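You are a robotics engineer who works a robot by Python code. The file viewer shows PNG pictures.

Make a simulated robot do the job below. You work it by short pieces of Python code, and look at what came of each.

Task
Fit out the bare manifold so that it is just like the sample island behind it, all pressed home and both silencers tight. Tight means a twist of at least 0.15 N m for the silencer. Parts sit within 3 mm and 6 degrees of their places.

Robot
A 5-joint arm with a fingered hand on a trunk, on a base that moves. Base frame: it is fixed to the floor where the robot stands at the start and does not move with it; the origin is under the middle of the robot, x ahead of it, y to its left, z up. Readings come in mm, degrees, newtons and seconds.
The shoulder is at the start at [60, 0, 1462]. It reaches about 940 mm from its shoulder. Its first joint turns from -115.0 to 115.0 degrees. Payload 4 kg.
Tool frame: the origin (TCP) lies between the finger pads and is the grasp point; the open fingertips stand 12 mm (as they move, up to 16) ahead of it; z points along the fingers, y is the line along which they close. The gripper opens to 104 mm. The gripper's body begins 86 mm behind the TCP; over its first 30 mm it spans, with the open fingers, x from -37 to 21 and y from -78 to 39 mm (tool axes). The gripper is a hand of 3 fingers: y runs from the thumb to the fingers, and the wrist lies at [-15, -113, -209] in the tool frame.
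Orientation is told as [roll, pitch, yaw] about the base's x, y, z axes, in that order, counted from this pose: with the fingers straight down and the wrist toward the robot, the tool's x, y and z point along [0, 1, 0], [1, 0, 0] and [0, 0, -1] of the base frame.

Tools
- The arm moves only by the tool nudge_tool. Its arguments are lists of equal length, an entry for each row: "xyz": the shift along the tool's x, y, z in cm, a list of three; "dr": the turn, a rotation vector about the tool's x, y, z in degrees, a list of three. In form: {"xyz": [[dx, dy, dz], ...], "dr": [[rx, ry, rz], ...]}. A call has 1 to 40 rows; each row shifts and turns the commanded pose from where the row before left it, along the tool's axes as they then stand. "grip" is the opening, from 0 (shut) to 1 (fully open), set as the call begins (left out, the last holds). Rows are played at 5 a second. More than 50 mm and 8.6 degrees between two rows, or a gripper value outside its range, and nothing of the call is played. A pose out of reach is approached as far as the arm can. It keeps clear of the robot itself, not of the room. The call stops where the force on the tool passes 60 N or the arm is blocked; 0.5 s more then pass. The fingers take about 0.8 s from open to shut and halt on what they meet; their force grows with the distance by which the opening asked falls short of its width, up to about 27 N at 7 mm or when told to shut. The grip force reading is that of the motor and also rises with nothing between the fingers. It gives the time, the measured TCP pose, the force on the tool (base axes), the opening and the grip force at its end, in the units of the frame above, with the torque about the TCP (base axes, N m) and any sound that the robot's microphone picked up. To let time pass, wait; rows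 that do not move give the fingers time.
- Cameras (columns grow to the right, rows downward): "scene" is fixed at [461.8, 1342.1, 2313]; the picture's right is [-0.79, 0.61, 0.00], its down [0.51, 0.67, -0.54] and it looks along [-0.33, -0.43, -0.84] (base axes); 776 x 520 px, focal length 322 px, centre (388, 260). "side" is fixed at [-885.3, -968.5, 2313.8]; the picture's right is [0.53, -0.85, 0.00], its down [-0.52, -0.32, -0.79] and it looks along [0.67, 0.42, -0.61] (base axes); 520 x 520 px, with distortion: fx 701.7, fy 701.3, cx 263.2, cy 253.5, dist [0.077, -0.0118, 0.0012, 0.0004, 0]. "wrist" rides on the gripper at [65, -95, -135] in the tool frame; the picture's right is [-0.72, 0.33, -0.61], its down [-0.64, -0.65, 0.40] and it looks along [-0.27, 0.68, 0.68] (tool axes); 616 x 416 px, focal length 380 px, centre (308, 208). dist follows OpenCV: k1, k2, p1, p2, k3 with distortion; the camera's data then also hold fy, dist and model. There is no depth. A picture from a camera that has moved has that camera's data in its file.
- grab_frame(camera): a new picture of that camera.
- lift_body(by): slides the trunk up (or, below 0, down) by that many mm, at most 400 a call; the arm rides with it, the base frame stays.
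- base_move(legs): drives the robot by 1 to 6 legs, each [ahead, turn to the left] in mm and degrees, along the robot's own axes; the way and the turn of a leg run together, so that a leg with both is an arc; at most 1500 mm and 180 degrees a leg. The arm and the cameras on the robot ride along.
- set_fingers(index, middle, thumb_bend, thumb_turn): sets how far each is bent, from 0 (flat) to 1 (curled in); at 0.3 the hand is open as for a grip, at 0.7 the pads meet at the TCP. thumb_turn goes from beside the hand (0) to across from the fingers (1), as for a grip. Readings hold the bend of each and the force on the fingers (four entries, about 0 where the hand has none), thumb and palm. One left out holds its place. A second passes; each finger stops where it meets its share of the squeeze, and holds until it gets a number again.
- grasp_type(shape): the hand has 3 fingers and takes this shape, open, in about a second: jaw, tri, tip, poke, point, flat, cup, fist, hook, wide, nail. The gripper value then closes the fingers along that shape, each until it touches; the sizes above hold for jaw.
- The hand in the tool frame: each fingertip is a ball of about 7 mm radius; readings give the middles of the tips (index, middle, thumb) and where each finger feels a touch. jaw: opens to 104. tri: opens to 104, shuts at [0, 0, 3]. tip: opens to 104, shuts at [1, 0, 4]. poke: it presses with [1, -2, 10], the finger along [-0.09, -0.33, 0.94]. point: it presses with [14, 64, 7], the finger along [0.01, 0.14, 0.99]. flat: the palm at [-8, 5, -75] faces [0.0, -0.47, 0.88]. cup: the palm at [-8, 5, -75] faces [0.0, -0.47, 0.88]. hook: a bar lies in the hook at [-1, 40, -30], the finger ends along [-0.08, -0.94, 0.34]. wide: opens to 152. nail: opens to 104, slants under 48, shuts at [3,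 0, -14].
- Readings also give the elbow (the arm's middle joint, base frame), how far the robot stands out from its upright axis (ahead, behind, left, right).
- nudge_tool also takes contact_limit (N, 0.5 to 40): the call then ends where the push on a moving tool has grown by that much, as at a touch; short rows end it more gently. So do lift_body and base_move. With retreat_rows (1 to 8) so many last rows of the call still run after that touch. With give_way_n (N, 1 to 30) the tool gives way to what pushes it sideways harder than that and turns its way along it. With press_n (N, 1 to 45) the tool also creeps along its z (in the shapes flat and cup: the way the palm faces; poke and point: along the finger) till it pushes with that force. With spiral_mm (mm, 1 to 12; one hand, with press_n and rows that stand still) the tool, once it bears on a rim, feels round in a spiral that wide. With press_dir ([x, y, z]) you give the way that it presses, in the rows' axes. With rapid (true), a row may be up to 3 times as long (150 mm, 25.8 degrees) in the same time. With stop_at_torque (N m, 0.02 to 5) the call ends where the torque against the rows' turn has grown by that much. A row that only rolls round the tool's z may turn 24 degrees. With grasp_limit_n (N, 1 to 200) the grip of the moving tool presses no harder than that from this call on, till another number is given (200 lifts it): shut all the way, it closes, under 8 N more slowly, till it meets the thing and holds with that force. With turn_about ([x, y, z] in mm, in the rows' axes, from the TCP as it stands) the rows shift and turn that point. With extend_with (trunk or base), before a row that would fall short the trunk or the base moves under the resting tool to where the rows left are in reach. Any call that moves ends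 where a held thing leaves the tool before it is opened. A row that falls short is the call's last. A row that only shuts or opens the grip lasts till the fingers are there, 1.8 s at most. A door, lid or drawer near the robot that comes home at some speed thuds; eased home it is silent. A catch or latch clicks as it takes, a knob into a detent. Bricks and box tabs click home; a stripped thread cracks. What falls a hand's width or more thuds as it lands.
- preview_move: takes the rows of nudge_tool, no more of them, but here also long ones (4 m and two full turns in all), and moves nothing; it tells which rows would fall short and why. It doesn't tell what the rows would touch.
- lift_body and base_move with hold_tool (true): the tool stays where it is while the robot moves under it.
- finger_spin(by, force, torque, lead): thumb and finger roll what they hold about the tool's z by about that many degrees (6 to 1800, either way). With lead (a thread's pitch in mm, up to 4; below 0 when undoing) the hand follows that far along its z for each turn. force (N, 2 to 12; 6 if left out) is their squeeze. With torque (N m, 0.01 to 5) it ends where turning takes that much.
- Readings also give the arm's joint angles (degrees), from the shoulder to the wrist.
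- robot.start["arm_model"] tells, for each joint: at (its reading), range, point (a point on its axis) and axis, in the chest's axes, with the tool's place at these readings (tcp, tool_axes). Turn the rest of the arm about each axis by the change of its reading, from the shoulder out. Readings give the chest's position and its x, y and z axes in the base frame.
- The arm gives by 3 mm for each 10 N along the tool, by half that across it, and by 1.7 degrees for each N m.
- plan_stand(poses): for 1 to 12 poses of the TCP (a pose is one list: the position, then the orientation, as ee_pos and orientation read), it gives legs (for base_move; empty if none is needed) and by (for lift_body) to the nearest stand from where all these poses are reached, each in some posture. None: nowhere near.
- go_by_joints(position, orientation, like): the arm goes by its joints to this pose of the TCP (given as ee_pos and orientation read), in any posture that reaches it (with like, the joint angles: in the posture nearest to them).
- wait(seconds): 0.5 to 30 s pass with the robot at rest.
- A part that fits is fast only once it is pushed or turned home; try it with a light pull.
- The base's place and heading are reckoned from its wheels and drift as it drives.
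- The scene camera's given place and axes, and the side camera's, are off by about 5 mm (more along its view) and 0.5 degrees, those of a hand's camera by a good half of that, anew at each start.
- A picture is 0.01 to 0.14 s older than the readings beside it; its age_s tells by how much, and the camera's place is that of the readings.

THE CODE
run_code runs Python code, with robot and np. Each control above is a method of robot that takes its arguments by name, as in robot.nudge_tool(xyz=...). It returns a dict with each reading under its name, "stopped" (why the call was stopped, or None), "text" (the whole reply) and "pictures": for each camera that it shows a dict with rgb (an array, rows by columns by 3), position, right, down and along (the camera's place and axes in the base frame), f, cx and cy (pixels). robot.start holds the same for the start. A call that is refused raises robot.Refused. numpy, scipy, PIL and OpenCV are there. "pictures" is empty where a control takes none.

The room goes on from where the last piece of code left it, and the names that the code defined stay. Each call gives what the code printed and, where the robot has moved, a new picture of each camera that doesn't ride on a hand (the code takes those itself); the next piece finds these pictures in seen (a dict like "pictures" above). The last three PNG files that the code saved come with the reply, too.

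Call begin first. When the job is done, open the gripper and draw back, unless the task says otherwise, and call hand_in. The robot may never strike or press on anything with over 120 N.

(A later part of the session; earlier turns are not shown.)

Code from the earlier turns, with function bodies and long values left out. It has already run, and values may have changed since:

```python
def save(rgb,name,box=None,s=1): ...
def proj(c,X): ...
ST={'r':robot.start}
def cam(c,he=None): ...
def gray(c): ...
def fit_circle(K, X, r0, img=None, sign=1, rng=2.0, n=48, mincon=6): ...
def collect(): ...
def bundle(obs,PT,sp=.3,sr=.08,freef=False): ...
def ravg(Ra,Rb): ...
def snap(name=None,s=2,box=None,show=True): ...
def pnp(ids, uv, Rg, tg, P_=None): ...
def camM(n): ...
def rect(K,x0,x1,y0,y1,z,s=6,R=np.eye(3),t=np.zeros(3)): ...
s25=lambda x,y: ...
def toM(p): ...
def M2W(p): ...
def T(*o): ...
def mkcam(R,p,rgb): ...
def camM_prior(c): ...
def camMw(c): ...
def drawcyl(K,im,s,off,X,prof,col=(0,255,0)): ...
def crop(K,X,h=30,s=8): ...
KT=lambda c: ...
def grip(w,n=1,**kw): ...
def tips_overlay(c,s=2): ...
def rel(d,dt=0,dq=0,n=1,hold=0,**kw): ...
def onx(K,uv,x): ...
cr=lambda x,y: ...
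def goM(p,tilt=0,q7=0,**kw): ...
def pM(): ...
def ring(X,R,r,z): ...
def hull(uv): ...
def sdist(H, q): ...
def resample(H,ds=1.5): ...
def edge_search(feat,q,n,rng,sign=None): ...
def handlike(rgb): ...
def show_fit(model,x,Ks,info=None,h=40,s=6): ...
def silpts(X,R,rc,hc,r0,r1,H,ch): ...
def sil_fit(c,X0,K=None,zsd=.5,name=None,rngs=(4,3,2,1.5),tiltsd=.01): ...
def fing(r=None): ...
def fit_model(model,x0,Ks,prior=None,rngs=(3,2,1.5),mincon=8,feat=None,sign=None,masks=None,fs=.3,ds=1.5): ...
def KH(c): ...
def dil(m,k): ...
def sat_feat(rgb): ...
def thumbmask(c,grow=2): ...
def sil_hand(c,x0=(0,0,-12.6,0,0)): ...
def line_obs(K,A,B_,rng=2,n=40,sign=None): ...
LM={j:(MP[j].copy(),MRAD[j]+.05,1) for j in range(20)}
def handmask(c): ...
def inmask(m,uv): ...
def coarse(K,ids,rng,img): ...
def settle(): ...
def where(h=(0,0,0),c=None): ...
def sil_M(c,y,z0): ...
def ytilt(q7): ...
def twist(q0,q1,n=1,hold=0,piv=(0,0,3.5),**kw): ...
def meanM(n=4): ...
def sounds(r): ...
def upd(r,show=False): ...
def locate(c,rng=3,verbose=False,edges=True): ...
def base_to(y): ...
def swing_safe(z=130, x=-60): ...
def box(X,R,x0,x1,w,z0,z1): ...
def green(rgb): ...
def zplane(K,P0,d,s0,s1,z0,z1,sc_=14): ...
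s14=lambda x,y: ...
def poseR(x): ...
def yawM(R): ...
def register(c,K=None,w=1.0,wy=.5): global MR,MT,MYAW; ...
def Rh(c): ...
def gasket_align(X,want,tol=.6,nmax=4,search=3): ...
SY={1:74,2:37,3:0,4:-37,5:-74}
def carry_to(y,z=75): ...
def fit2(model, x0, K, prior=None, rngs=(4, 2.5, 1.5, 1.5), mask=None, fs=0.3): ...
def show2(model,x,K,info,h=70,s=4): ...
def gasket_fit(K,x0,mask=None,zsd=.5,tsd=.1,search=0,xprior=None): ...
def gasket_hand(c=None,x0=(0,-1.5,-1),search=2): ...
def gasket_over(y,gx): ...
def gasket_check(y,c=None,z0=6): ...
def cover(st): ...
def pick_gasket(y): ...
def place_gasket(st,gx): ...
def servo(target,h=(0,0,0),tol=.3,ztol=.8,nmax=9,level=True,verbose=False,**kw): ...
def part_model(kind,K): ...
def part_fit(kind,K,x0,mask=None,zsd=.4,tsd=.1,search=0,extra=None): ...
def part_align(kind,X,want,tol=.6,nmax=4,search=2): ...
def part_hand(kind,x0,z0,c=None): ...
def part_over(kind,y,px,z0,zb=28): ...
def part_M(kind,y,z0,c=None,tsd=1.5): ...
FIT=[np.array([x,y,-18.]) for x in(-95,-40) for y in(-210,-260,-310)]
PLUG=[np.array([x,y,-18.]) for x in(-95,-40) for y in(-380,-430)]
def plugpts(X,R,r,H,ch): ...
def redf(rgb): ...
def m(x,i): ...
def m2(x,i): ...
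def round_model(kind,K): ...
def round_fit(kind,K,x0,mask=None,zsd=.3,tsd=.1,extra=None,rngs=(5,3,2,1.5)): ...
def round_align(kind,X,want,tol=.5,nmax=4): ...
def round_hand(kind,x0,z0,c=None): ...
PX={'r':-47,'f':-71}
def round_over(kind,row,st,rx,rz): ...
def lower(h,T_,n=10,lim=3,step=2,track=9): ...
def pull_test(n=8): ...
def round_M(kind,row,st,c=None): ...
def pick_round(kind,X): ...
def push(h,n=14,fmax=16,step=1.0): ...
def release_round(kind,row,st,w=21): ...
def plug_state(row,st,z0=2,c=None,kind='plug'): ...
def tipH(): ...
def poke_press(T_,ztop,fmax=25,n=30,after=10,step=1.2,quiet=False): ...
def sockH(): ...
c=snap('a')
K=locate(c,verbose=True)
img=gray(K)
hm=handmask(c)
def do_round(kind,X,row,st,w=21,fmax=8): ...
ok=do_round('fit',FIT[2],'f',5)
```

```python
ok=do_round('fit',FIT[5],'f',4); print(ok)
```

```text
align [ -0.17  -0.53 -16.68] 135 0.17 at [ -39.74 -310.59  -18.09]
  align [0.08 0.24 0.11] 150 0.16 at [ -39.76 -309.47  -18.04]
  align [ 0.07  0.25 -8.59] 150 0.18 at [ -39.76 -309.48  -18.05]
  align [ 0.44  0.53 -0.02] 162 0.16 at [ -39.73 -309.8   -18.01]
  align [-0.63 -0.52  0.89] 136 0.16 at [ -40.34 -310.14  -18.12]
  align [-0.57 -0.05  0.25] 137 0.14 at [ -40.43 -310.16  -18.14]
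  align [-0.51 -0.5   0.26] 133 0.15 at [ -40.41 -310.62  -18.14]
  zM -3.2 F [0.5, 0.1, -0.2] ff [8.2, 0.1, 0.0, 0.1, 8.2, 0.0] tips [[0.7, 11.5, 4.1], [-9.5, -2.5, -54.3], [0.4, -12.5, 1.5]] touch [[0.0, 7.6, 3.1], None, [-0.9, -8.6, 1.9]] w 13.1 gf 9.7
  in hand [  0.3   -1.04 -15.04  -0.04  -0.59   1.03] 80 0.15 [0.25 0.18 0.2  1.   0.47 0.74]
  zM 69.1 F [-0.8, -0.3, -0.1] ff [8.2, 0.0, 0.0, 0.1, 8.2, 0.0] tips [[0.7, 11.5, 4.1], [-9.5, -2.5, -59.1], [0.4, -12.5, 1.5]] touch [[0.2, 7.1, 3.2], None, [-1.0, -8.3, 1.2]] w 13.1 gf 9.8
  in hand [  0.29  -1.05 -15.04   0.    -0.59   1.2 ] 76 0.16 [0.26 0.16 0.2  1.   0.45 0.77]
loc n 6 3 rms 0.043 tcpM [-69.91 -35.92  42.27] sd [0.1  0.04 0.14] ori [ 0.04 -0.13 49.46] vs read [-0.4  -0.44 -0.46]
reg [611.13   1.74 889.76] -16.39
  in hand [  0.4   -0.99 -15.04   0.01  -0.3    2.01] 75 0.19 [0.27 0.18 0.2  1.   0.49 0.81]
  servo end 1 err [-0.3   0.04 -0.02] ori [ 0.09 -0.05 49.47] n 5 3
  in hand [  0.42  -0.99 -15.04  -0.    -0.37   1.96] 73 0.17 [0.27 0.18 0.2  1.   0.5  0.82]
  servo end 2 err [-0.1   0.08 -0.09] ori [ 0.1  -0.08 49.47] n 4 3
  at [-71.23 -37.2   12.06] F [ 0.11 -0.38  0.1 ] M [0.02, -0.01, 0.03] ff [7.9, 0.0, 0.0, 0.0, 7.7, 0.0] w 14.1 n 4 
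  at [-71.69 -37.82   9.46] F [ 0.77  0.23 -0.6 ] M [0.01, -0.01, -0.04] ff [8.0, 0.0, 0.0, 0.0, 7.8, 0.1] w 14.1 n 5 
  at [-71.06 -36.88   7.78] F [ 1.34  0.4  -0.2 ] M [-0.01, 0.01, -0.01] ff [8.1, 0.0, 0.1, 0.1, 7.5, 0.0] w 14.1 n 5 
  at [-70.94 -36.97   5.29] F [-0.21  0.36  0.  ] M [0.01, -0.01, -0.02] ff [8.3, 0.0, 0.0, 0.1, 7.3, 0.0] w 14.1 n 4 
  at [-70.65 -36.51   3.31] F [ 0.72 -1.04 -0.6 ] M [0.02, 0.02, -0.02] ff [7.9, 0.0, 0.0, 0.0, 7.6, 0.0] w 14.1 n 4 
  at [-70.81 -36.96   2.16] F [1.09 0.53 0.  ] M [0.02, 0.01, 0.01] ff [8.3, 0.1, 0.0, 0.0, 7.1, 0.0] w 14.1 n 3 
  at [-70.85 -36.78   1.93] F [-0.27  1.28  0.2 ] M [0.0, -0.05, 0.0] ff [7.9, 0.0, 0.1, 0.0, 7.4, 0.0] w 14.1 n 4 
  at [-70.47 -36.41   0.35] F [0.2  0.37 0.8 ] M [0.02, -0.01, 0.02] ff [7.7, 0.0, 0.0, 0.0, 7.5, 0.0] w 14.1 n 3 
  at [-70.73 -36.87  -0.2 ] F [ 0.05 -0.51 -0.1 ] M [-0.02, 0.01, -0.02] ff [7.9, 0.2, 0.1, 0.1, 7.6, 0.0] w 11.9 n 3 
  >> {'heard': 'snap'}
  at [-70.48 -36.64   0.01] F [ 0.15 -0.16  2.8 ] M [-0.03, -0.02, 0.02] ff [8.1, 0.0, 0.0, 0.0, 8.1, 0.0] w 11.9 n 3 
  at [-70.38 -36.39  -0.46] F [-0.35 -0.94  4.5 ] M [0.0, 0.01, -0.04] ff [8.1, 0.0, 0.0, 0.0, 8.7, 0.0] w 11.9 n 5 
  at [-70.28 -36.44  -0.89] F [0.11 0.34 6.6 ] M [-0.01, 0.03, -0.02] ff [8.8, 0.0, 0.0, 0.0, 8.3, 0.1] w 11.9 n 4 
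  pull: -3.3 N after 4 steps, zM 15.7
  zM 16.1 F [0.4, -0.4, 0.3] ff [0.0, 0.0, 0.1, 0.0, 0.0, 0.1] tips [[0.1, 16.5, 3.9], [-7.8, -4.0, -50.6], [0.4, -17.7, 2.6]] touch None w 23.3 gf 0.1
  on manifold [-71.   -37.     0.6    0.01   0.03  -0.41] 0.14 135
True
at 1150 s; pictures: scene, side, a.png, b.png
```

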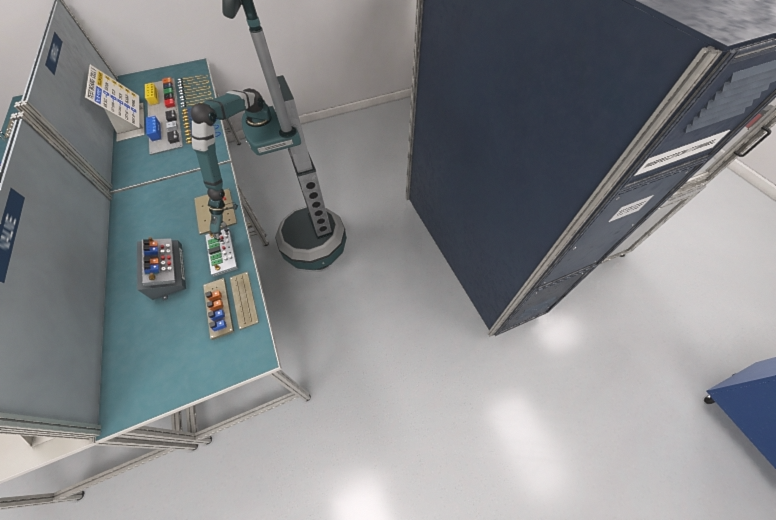

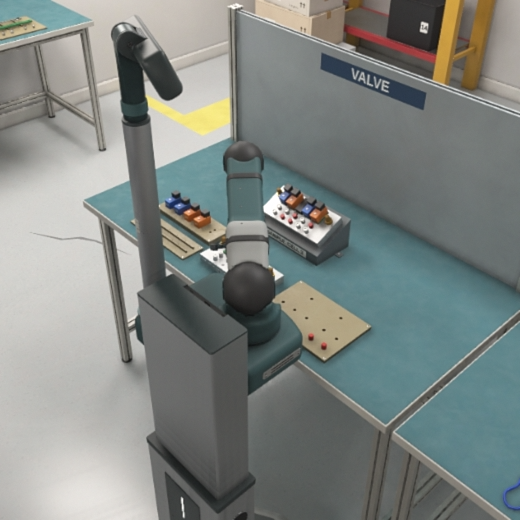

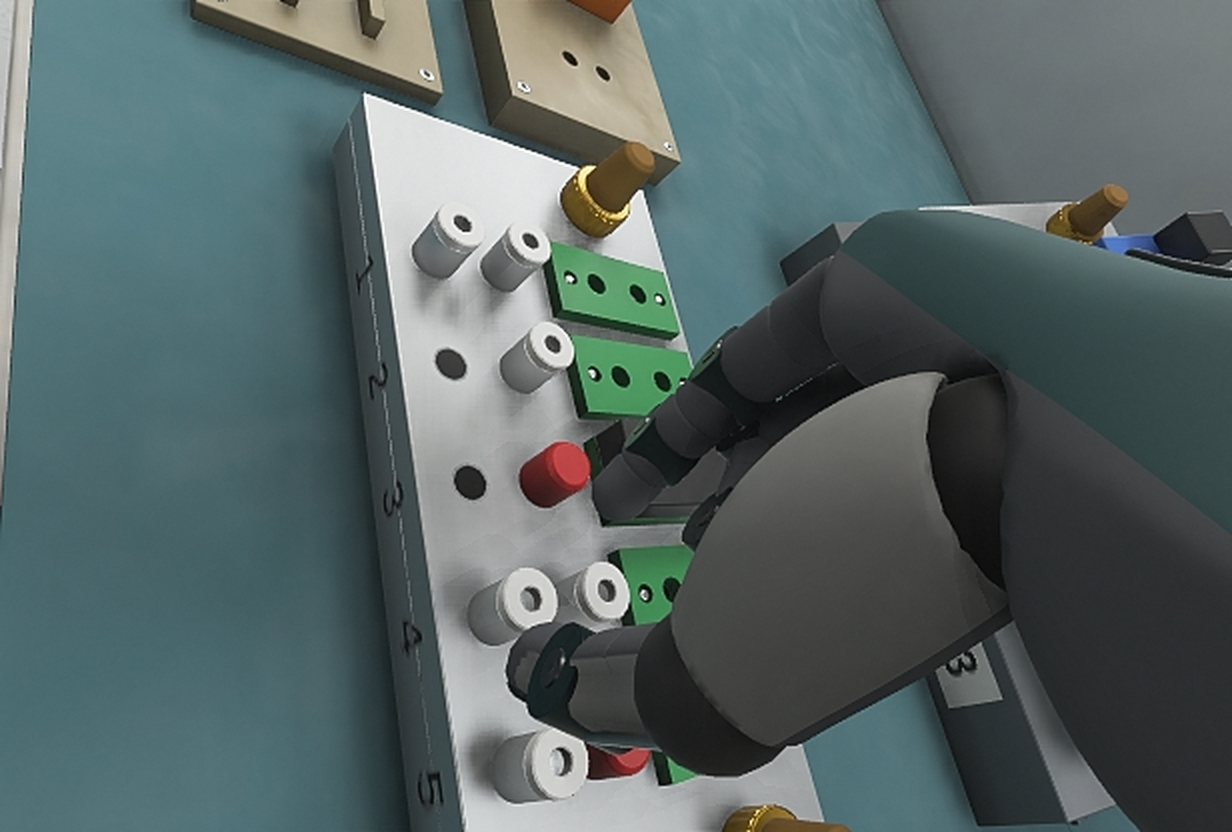

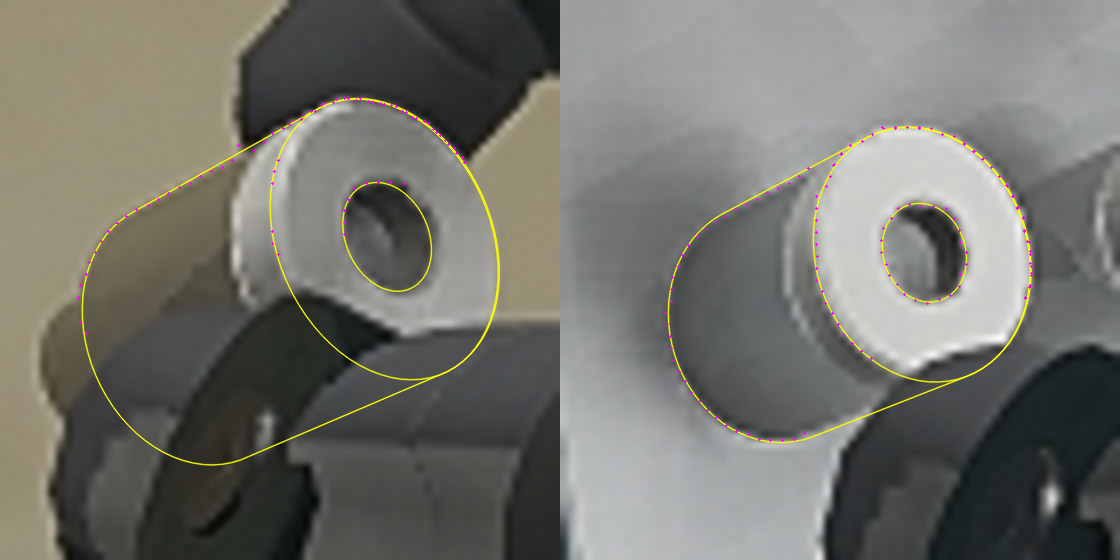

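```python
LM[14]=(np.array([-71.1,-37,18.85]),2.92,1); LM[15]=(np.array([-71.1,-74,18.85]),2.92,1)
ok=do_round('plug',PLUG[0],'f',3,fmax=6); print(ok)
```

```text
align [ -2.24   1.39 -15.58] 66 0.11 at [ -95.48 -379.73  -18.11]
  align [-1.29  0.24 -0.09] 66 0.14 at [ -95.08 -379.73  -18.08]
  align [-1.25  0.25 -9.39] 66 0.14 at [ -95.07 -379.72  -18.09]
  align [0.76 0.28 0.08] 86 0.23 at [ -96.45 -379.7   -17.98]
  align [ 0.4   0.14 -1.15] 82 0.22 at [ -94.74 -380.37  -17.86]
  align [-0.12  0.31  0.92] 85 0.17 at [ -95.32 -379.27  -17.99]
  align [-0.24  0.27  0.82] 82 0.23 at [ -95.42 -379.31  -17.97]
  zM -4.2 F [0.8, 0.3, 0.4] ff [9.3, 0.0, 0.0, 0.1, 9.0, 0.0] tips [[1.1, 12.2, 4.2], [-8.2, -3.6, -53.8], [0.6, -12.8, 3.1]] touch [[1.4, 7.2, 3.7], None, [0.8, -8.6, 3.4]] w 10.2 gf 10.1
  in hand [ -0.19   0.26 -13.86   0.03  -0.85   0.42] 38 0.17 [0.23 0.14 0.2  1.   0.87 1.23]
  zM 68.8 F [0.0, 0.0, -0.7] ff [9.1, 0.0, 0.0, 0.0, 9.0, 0.1] tips [[1.1, 12.2, 4.2], [-8.2, -3.7, -58.2], [0.8, -13.3, 2.5]] touch [[1.0, 6.9, 4.1], None, [1.4, -8.1, 2.9]] w 10.2 gf 10.3
  in hand [ -0.36   0.83 -13.87   0.03   0.02   0.29] 42 0.27 [0.23 0.13 0.2  1.   0.98 1.25]
loc n 6 3 rms 0.034 tcpM [-71.52  -0.9   43.6 ] sd [0.07 0.05 0.08] ori [ 0.13  0.04 51.45] vs read [-0.57 -0.88 -0.42]
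reg [610.73   1.4  889.68] -16.38
  in hand [ -1.08   0.98 -13.88  -0.01   0.25  -0.45] 39 0.17 [0.24 0.13 0.2  1.   0.89 1.18]
  servo end 4 err [0.39 0.22 1.19] ori [ 0.07 -0.01 51.49] n 4 3
  in hand [ -0.77   1.04 -13.89   0.02   0.34  -0.66] 41 0.1 [0.23 0.13 0.2  1.   0.89 1.16]
  servo end 8 err [ 0.07 -0.17  0.6 ] ori [ 0.14  0.06 51.41] n 3 3
  at [-71.05   0.61  12.25] F [ 0.32 -0.74  0.2 ] M [-0.03, 0.02, -0.03] ff [9.8, 0.1, 0.1, 0.0, 9.8, 0.1] w 9.1 n 3 
  at [-71.02   0.25  10.22] F [-0.31 -0.72  0.7 ] M [0.0, 0.0, 0.0] ff [9.6, 0.1, 0.0, 0.1, 9.6, 0.0] w 10.6 n 3 
  at [-70.8   -0.13   8.78] F [-0.22  0.04  1.3 ] M [0.02, 0.04, 0.01] ff [9.2, 0.1, 0.0, 0.0, 10.2, 0.0] w 11.2 n 3 
  at [-71.13  -0.31   7.58] F [-0.92 -0.06  2.5 ] M [0.03, 0.04, 0.01] ff [10.2, 0.1, 0.0, 0.1, 10.1, 0.0] w 12.1 n 3 
  at [-70.49  -0.03   5.63] F [-1.52 -0.14  4.6 ] M [-0.01, 0.01, 0.01] ff [9.8, 0.1, 0.1, 0.0, 10.9, 0.0] w 11.8 n 3 
  at [-70.91   0.01   5.62] F [-0.62 -0.39  5.1 ] M [-0.01, 0.0, -0.04] ff [9.9, 0.1, 0.0, 0.0, 11.0, 0.1] w 11.9 n 3 
  at [-71.21  -0.22   4.81] F [0.37 0.52 6.5 ] M [0.0, 0.01, 0.01] ff [10.5, 0.0, 0.0, 0.1, 10.7, 0.0] w 12.5 n 3 
no snap yet
  zM 18.5 F [1.0, -0.2, 0.2] ff [0.0, 0.0, 0.0, 0.0, 0.1, 0.0] tips [[0.4, 17.8, 4.4], [-8.7, -3.4, -47.7], [-0.4, -18.1, 3.3]] touch None w 22.7 gf 0.0
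  on manifold [-70.94  -0.15   6.04   0.02   1.88   0.77] 0.15 59
False
at 1192 s; pictures: scene, side, a.png, b.png
```

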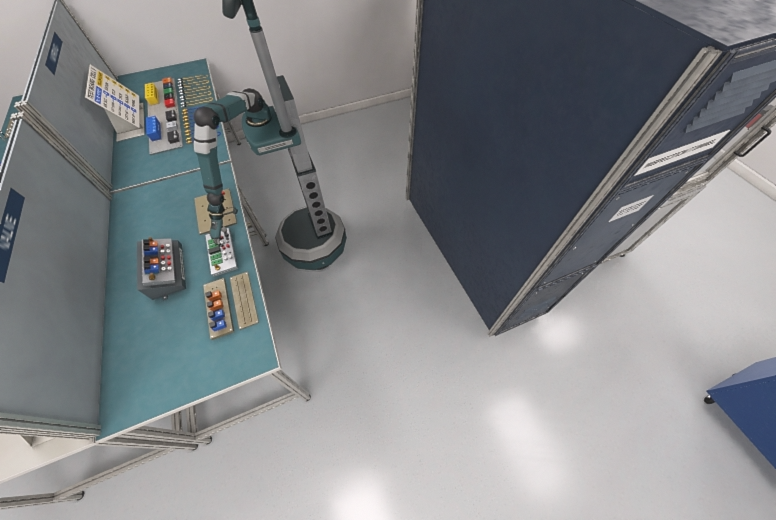

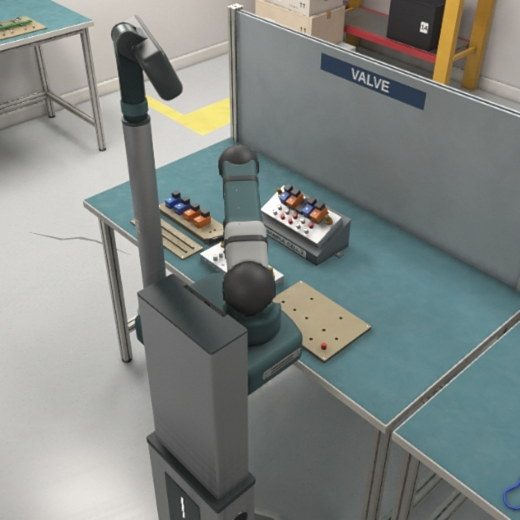

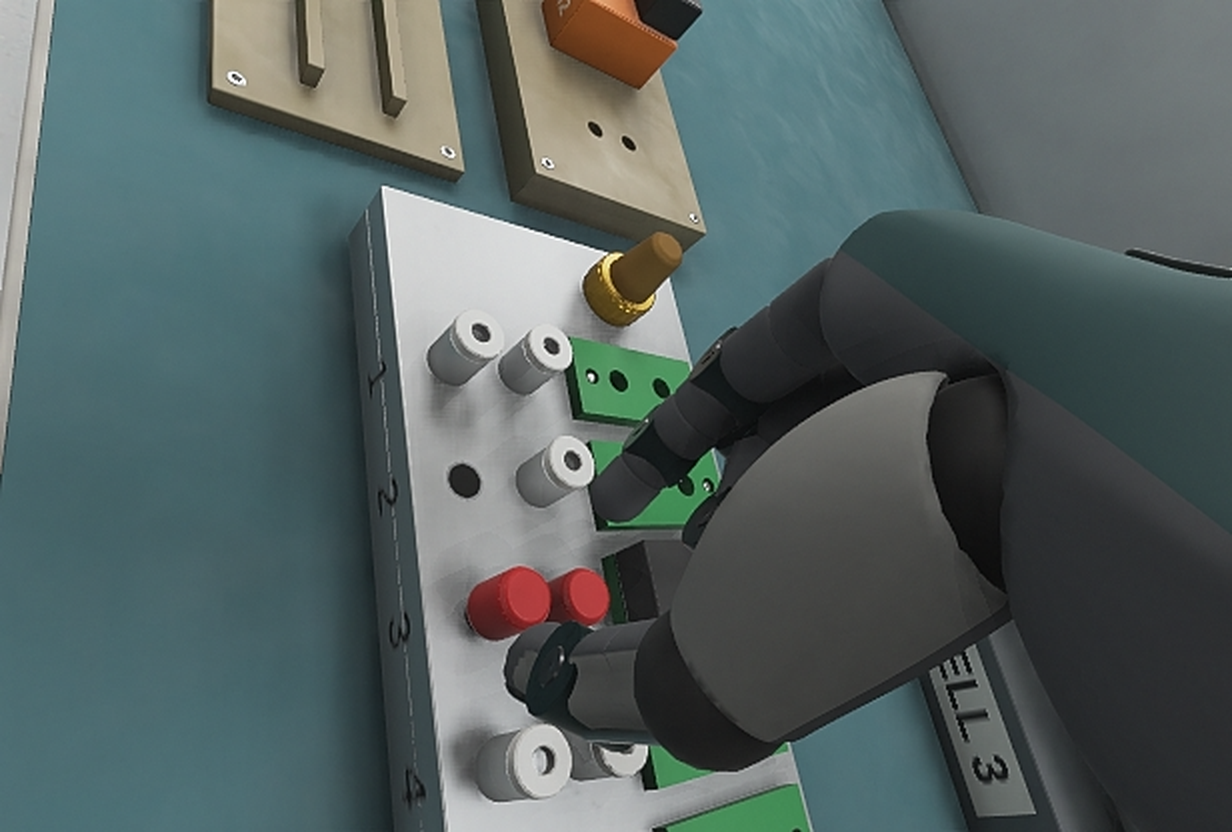

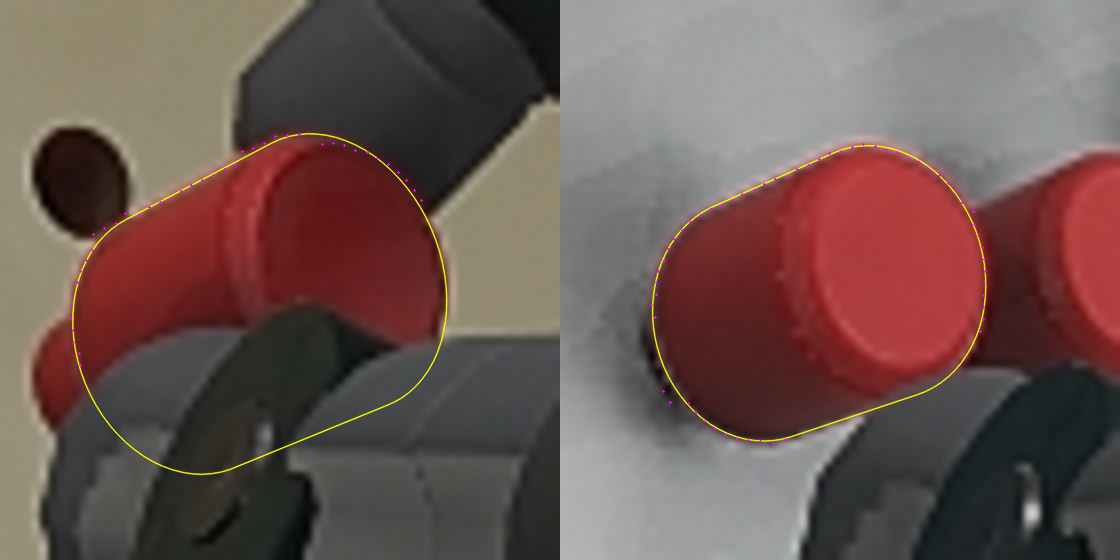

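```python
rel([0,0,10],n=2); grip(0,5,grasp_limit_n=200); fing()
x,im=plug_state('f',3,5)
top=x[:3]+poseR(x)@np.array([0,0,15.9]); print(top)
h=poke_press(top[:2]+[-.6,-.5],top[2],fmax=22,n=24,after=12); print(h); fing()
c=snap('a'); x,im=plug_state('f',3,1,c); save(im,'b.png')
```

```text
zM 58.0 F [0.0, 0.2, 0.5] ff [0.0, 0.0, 0.1, 0.0, 0.1, 0.0] tips [[2.1, 3.1, 3.5], [-8.7, -3.6, -50.0], [-1.6, -5.4, 2.8]] touch None w 0.0 gf 27.0
  state [-70.87  -0.17   5.84  -0.01   1.29   1.35] 0.12
[-70.5   -0.53  21.73]
  servo end 4 err [-0.29 -0.06  0.48] ori [ 0.03  0.02 51.37] n 5 3
  tip [-75.48  -4.47  24.24] F [-0.1  -0.45  0.35] [3.4, -2.8, 1.6] None
False
  zM 67.4 F [0.4, -0.9, -0.5] ff [0.1, 0.0, 0.1, 0.0, 0.0, 0.0] tips [[3.4, -2.8, 1.6], [-9.2, -4.3, -47.2], [-7.5, 0.2, 1.0]] touch None w 0.0 gf 27.1
  state [-70.83  -0.14   5.47   0.03   1.14   2.28] 0.11
at 1206 s; pictures: scene, side, a.png, b.png
```

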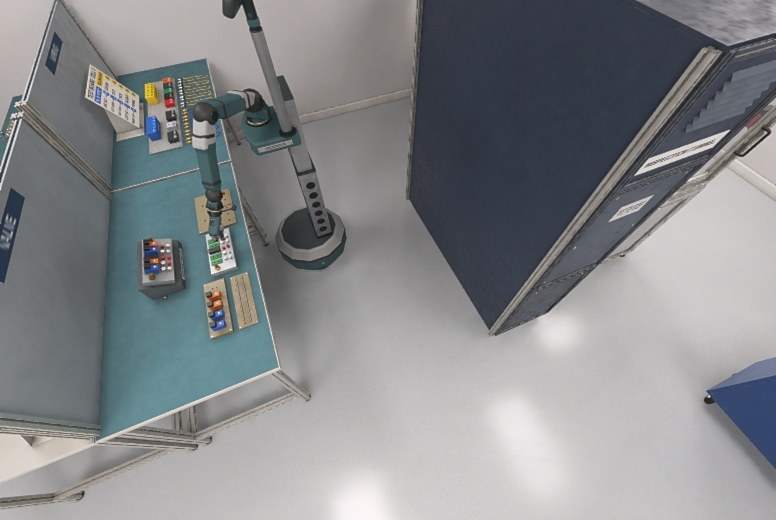

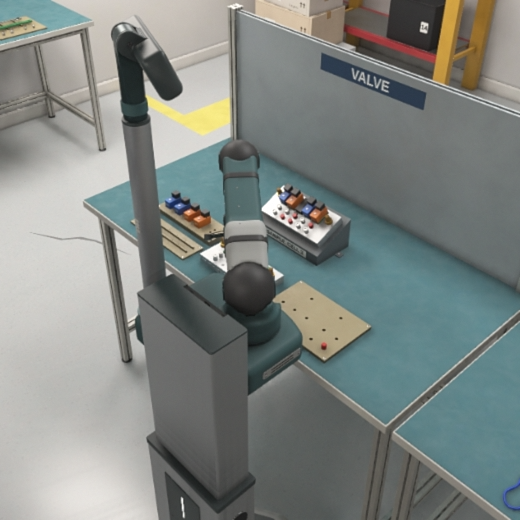

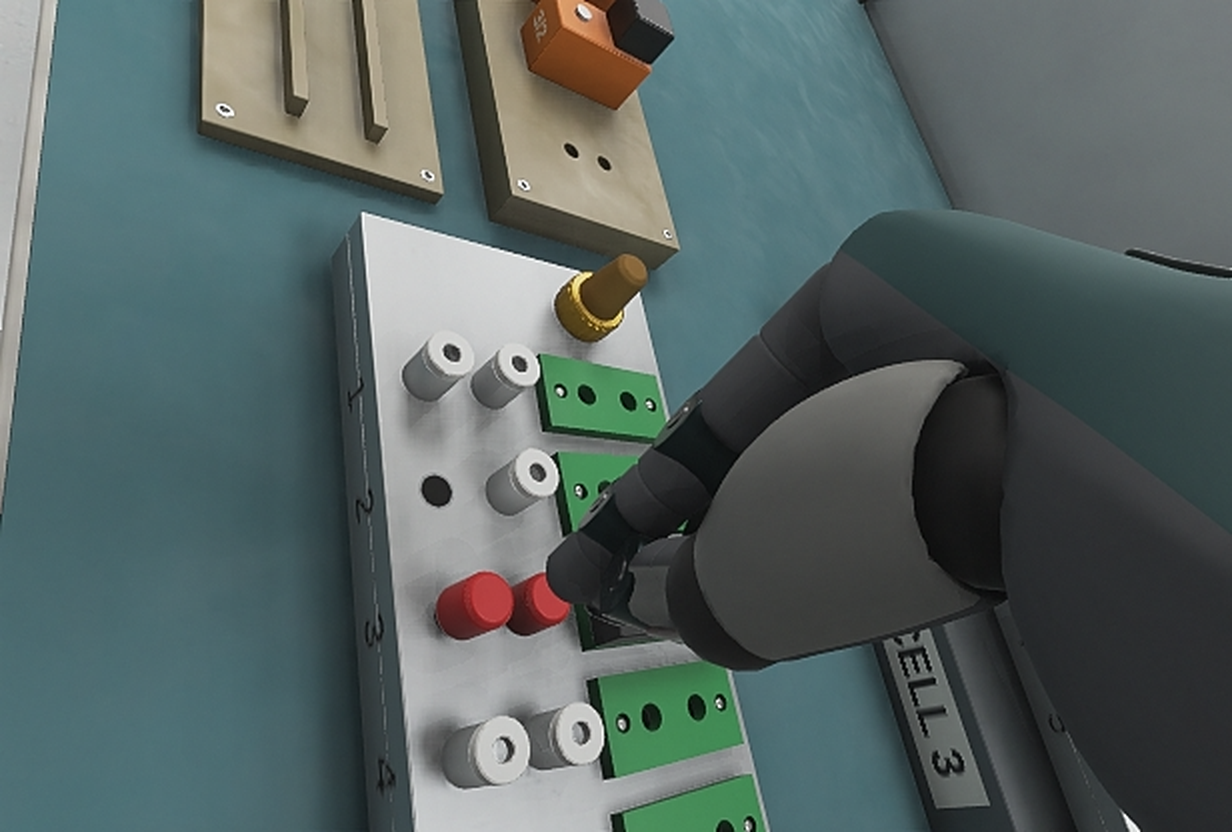

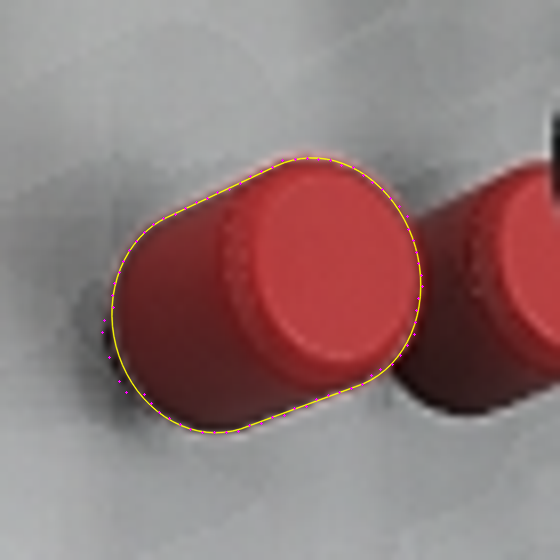

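```python
def jaw_shut():
    grip(90,4); upd(robot.grasp_type(shape='jaw')); grip(90,2); grip(0,6,grasp_limit_n=200); settle(); settle(); fing()
    t=ST['r']['fingertips']; assert abs(t[0][1])<8 and abs(t[2][1])<10
rel([0,0,8]); jaw_shut()
x,im=plug_state('f',3,5)
top=x[:3]+poseR(x)@np.array([0,0,15.9]); print(top)
h=poke_press(top[:2]+[-1.0,-.8],top[2],fmax=22,n=24,after=12); print(h); fing()
c=snap('a'); x,im=plug_state('f',3,1,c); save(im,'b.png')
```

```text
zM 75.4 F [0.5, -0.1, -1.0] ff [0.1, 0.1, 0.1, 0.0, 0.0, 0.0] tips [[6.3, 12.6, 4.9], [-11.2, 3.6, 3.9], [0.6, -4.3, 2.1]] touch None w 0.0 gf 0.0
Traceback (most recent call last):
  File "code97", line 4, in <module>
    rel([0,0,8]); jaw_shut()
                  ~~~~~~~~^^
  File "code97", line 3, in jaw_shut
    t=ST['r']['fingertips']; assert abs(t[0][1])<8 and abs(t[2][1])<10
                                    ^^^^^^^^^^^^^^^^^^^^^^^^^^^^^^^^^^
AssertionError
at 1219 s; pictures: scene, side
```

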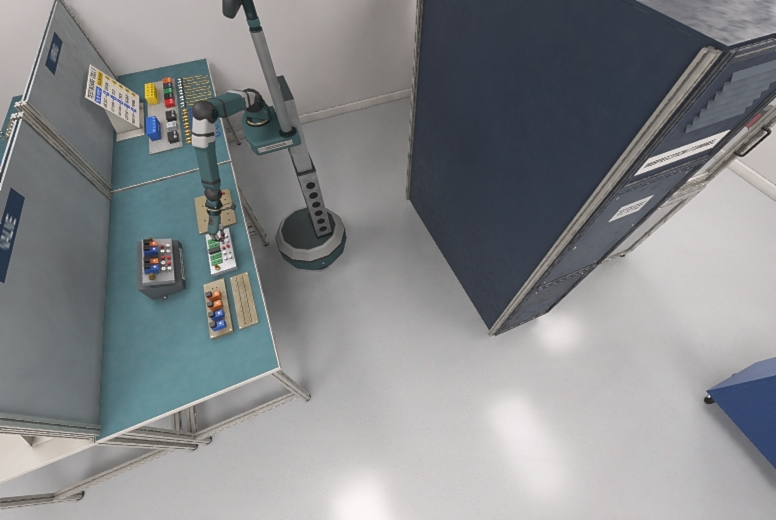

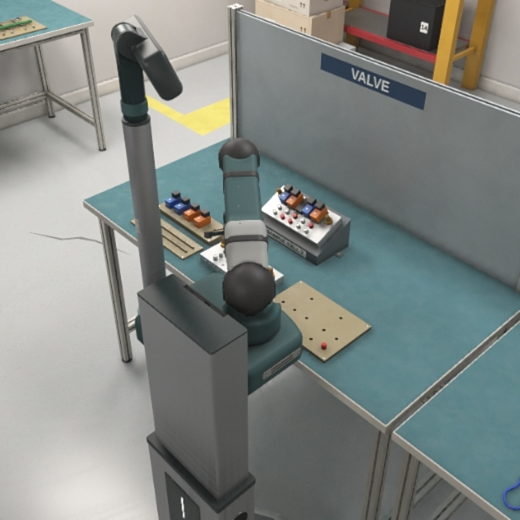

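```python
def jaw_shut(change=True):
    if change: grip(90,4); upd(robot.grasp_type(shape='jaw')); grip(90,2,grasp_limit_n=200)
    for i in range(3):
        grip(90,4); grip(0,6); settle(); settle(); fing()
        t=ST['r']['fingertips']
        if abs(t[0][1])<6 and abs(t[2][1])<8: return
    raise RuntimeError('not shut')
jaw_shut(False)
x,im=plug_state('f',3,5)
top=x[:3]+poseR(x)@np.array([0,0,15.9]); print(top)
h=poke_press(top[:2]+[-1.0,-.8],top[2],fmax=22,n=24,after=12); print(h); fing()
c=snap('a'); x,im=plug_state('f',3,1,c); save(im,'b.png')
```

```text
zM 75.4 F [0.0, -0.8, -0.4] ff [0.0, 0.0, 0.0, 0.1, 0.0, 0.0] tips [[6.9, 2.2, 4.5], [-8.2, 0.1, 2.1], [0.1, -2.7, 0.5]] touch None w 0.0 gf 27.2
  state [-70.87  -0.22   5.94   0.01   1.59   1.13] 0.13
[-70.56  -0.67  21.83]
  servo end 2 err [-0.04  0.4   0.13] ori [-0.17  0.01 51.26] n 5 3
  tip [-71.35  -1.51  22.92] F [-0.33 -0.08 -0.44] [6.9, 2.2, 4.5] None
  tip [-71.44  -1.25  21.76] F [-0.47 -0.18 -0.19] [6.9, 2.2, 4.5] None
  tip [-71.5   -0.96  20.86] F [ 0.51 -0.22  0.35] [6.9, 2.2, 4.5] None
  tip [-71.75  -0.8   20.48] F [0.51 0.39 2.84] [6.9, 2.2, 4.5] None
  tip [-71.45  -0.27  20.4 ] F [-0.65  0.32  4.1 ] [6.9, 2.2, 4.5] None
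  tip [-71.23   0.    20.23] F [-0.17  0.94  5.78] [6.9, 2.2, 4.5] None
  tip [-71.3    0.33  20.14] F [-0.41  1.25  7.62] [6.9, 2.2, 4.5] None
  tip [-71.36   0.16  19.39] F [-0.27  1.02  8.97] [6.9, 2.2, 4.5] None
  tip [-71.29   0.65  18.84] F [-0.44  1.13 10.33] [6.9, 2.2, 4.5] None
  >> {'heard': 'snap'}
  tip [-71.71  -0.2   16.2 ] F [-0.19  0.32  8.02] [6.9, 2.2, 4.5] None
  tip [-71.48  -0.58  16.3 ] F [-0.68  0.37  9.1 ] [6.4, 2.1, 3.4] None
  tip [-71.18  -0.38  14.95] F [-1.05  0.45 11.06] [6.1, 2.3, 4.3] None
  tip [-72.12  -0.26  15.18] F [-1.84  0.36 13.69] [6.1, 2.3, 4.3] None
True
  zM 54.7 F [0.6, 0.0, 0.1] ff [0.0, 0.0, 0.0, 0.1, 0.0, 0.0] tips [[6.1, 2.3, 4.3], [-8.2, 0.1, 2.1], [0.1, -2.7, 0.5]] touch None w 0.0 gf 27.9
  state [-71.15   0.03   0.2    0.01   0.68  -1.63] 0.13
at 1244 s; pictures: scene, side, a.png, b.png
```

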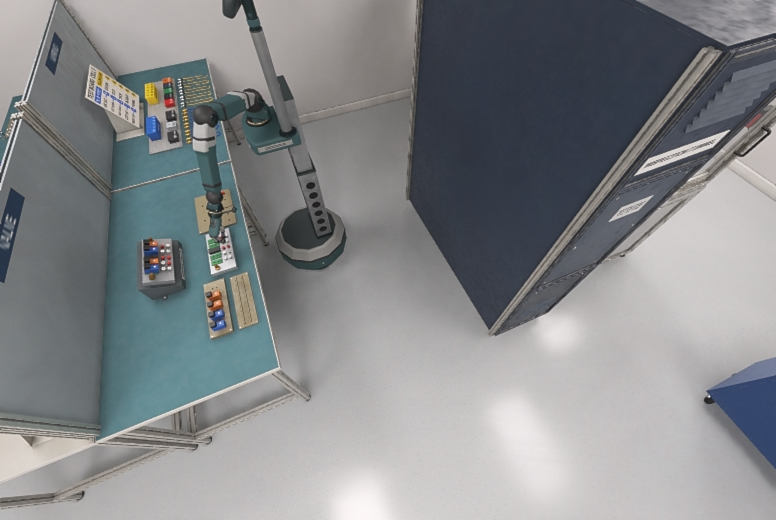

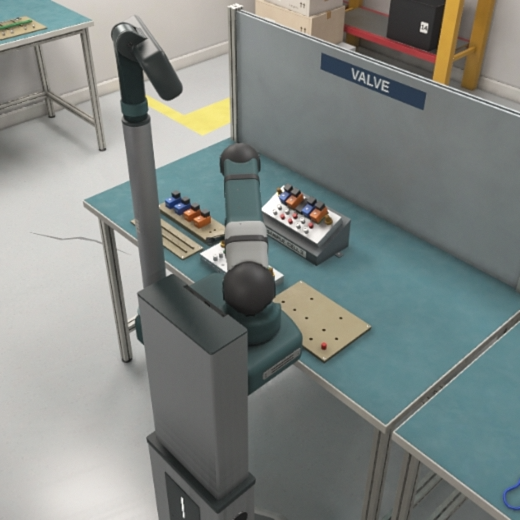

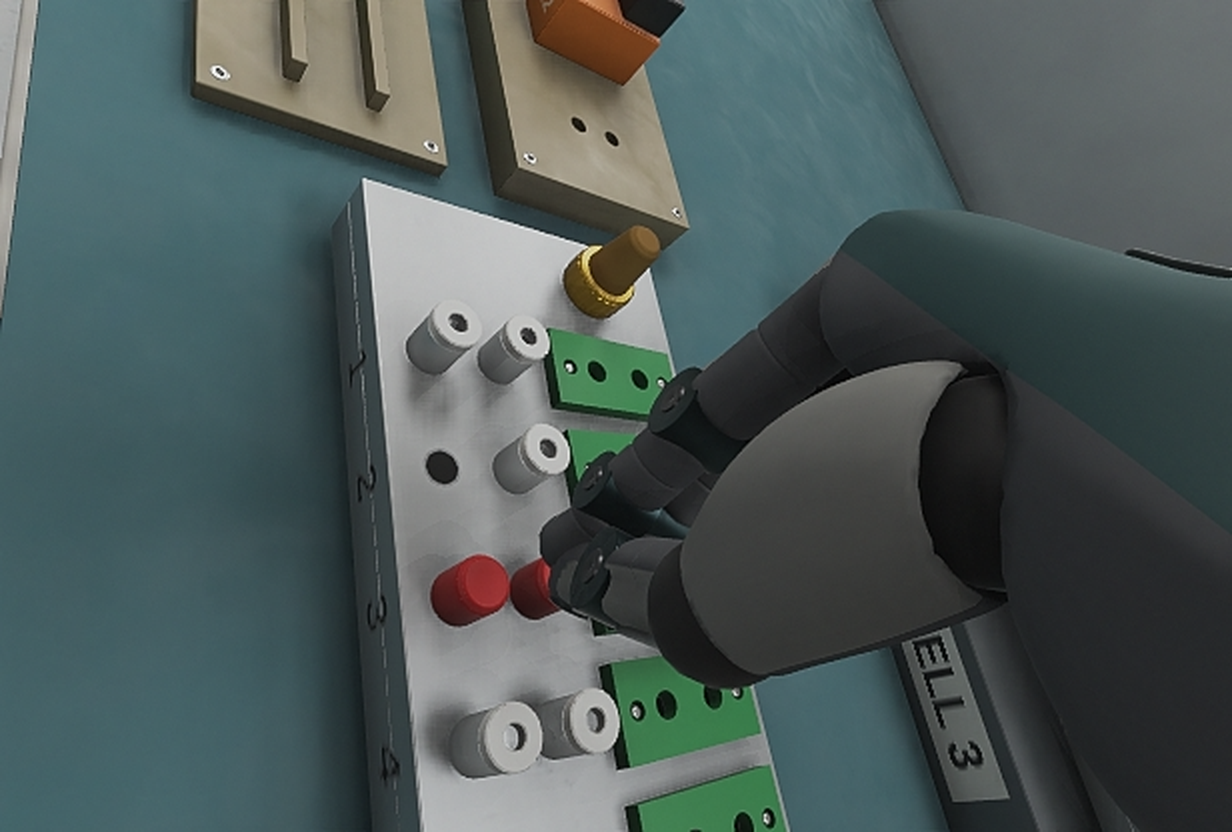

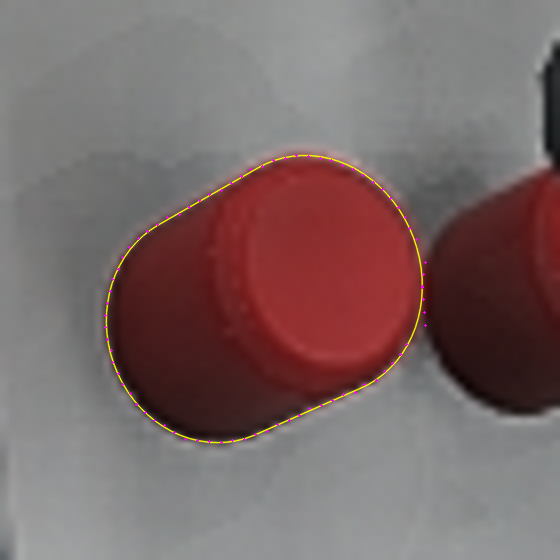

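```python
rel([0,0,20],n=2); grip(90,4); upd(robot.grasp_type(shape='tip')); grip(32,3); fing()
ok=do_round('plug',PLUG[1],'f',2,fmax=6); print(ok)
```

```text
zM 74.0 F [0.1, -0.1, 0.5] ff [0.1, 0.0, 0.0, 0.0, 0.0, 0.0] tips [[-0.1, 21.9, 4.0], [-8.7, -4.4, -47.4], [0.4, -23.3, 2.0]] touch None w 32.4 gf 0.2
  align [ -0.07   2.45 -17.59] 73 0.13 at [ -95.51 -429.3   -18.2 ]
  align [-0.28  0.05  0.47] 74 0.18 at [ -95.18 -429.49  -18.02]
  align [-0.29  0.04 -8.83] 75 0.19 at [ -95.19 -429.5   -18.03]
  align [-0.38  0.39 -0.45] 88 0.25 at [ -95.21 -428.78  -18.08]
  align [-0.28  0.22 -0.72] 87 0.25 at [ -94.87 -428.95  -17.95]
  align [ 0.31 -0.25  0.47] 88 0.22 at [ -95.   -429.05  -17.98]
  align [ 0.63 -0.44  0.42] 88 0.25 at [ -94.74 -429.25  -18.08]
  zM -4.7 F [-0.3, 0.2, 0.4] ff [8.8, 0.1, 0.0, 0.0, 8.8, 0.0] tips [[0.7, 13.4, 4.4], [-7.2, -3.2, -57.0], [-0.4, -13.0, 1.6]] touch [[0.5, 8.3, 4.4], None, [-0.4, -7.0, 3.1]] w 13.0 gf 10.2
  in hand [  1.11  -0.73 -14.26  -0.     0.09  -0.19] 43 0.2 [0.24 0.14 0.2  1.   0.89 1.25]
  zM 70.0 F [0.6, 0.4, 0.0] ff [8.0, 0.0, 0.1, 0.0, 8.1, 0.0] tips [[1.0, 11.4, 3.7], [-8.4, -2.0, -59.4], [1.8, -12.5, 3.4]] touch [[0.6, 8.1, 3.8], None, [1.4, -7.2, 3.1]] w 12.5 gf 9.9
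  in hand [  0.82  -0.48 -14.28  -0.02   0.24  -0.13] 34 0.12 [0.24 0.13 0.2  1.   0.9  1.22]
loc n 3 3 rms 0.059 tcpM [-72.47  34.59  40.92] sd [0.12 0.07 0.16] ori [-0.26 -0.09 53.79] vs read [0.16 0.69 0.68]
reg [610.91   1.71 889.82] -16.37
  in hand [  0.73  -0.59 -14.28  -0.03   0.11   0.01] 33 0.12 [0.25 0.13 0.2  1.   0.88 1.21]
  servo end 2 err [-0.34 -0.26  0.08] ori [-0.19 -0.06 54.17] n 1 3
  in hand [  0.2   -1.19 -14.28  -0.01   0.3   -0.15] 41 0.2 [0.24 0.14 0.2  1.   0.92 1.2 ]
  servo end 2 err [-0.22  0.08  0.48] ori [ 0.03 -0.09 54.07] n 1 2
  at [-71.09  37.41  11.66] F [ 0.46 -0.49 -0.1 ] M [0.01, 0.01, 0.0] ff [3.6, 0.0, 0.0, 0.0, 3.6, 0.0] w 12.4 n 1 
  at [-71.5   36.66  10.14] F [-0.14  0.48 -1.  ] M [-0.03, 0.01, -0.02] ff [3.5, 0.0, 0.0, 0.1, 3.6, 0.0] w 12.4 n 1 
  at [-70.48  37.48   8.08] F [-0.22  0.04  1.7 ] M [-0.01, -0.03, 0.05] ff [3.8, 0.0, 0.0, 0.0, 3.3, 0.1] w 12.5 n 1 
  at [-70.76  36.84   6.43] F [-0.25  0.14  1.6 ] M [0.0, 0.04, 0.01] ff [5.6, 0.0, 0.1, 0.0, 5.6, 0.1] w 12.4 n 1 
  at [-70.46  37.57   4.68] F [-0.1  -0.03  3.4 ] M [-0.01, 0.02, -0.01] ff [9.0, 0.0, 0.1, 0.0, 8.9, 0.0] w 11.9 n 1 
  at [-70.29  37.93   4.13] F [-0.25 -0.91  3.6 ] M [0.02, 0.0, -0.03] ff [8.8, 0.0, 0.0, 0.0, 9.1, 0.0] w 12.0 n 1 
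  at [-70.64  37.68   3.93] F [-0.53 -0.68  4.5 ] M [0.0, 0.01, -0.02] ff [8.9, 0.0, 0.0, 0.0, 9.3, 0.1] w 12.0 n 1 
  at [-70.69  37.49   3.57] F [0.06 0.85 5.2 ] M [0.0, -0.05, -0.02] ff [9.5, 0.0, 0.0, 0.0, 9.1, 0.0] w 12.0 n 1 
  at [-70.4   38.04   2.76] F [-1.27 -1.    7.2 ] M [-0.01, 0.02, -0.02] ff [8.9, 0.0, 0.0, 0.0, 10.0, 0.0] w 11.9 n 1 
no snap yet
  zM 17.5 F [-0.2, -0.1, 0.1] ff [0.1, 0.1, 0.0, 0.0, 0.0, 0.0] tips [[0.8, 17.6, 4.0], [-9.0, -4.3, -47.6], [-0.3, -17.5, 3.3]] touch None w 21.4 gf 0.1
  on manifold [-71.02  37.08   5.66  -0.02  -0.63  -0.42] 0.19 60
False
at 1290 s; pictures: scene, side, a.png, b.png
```

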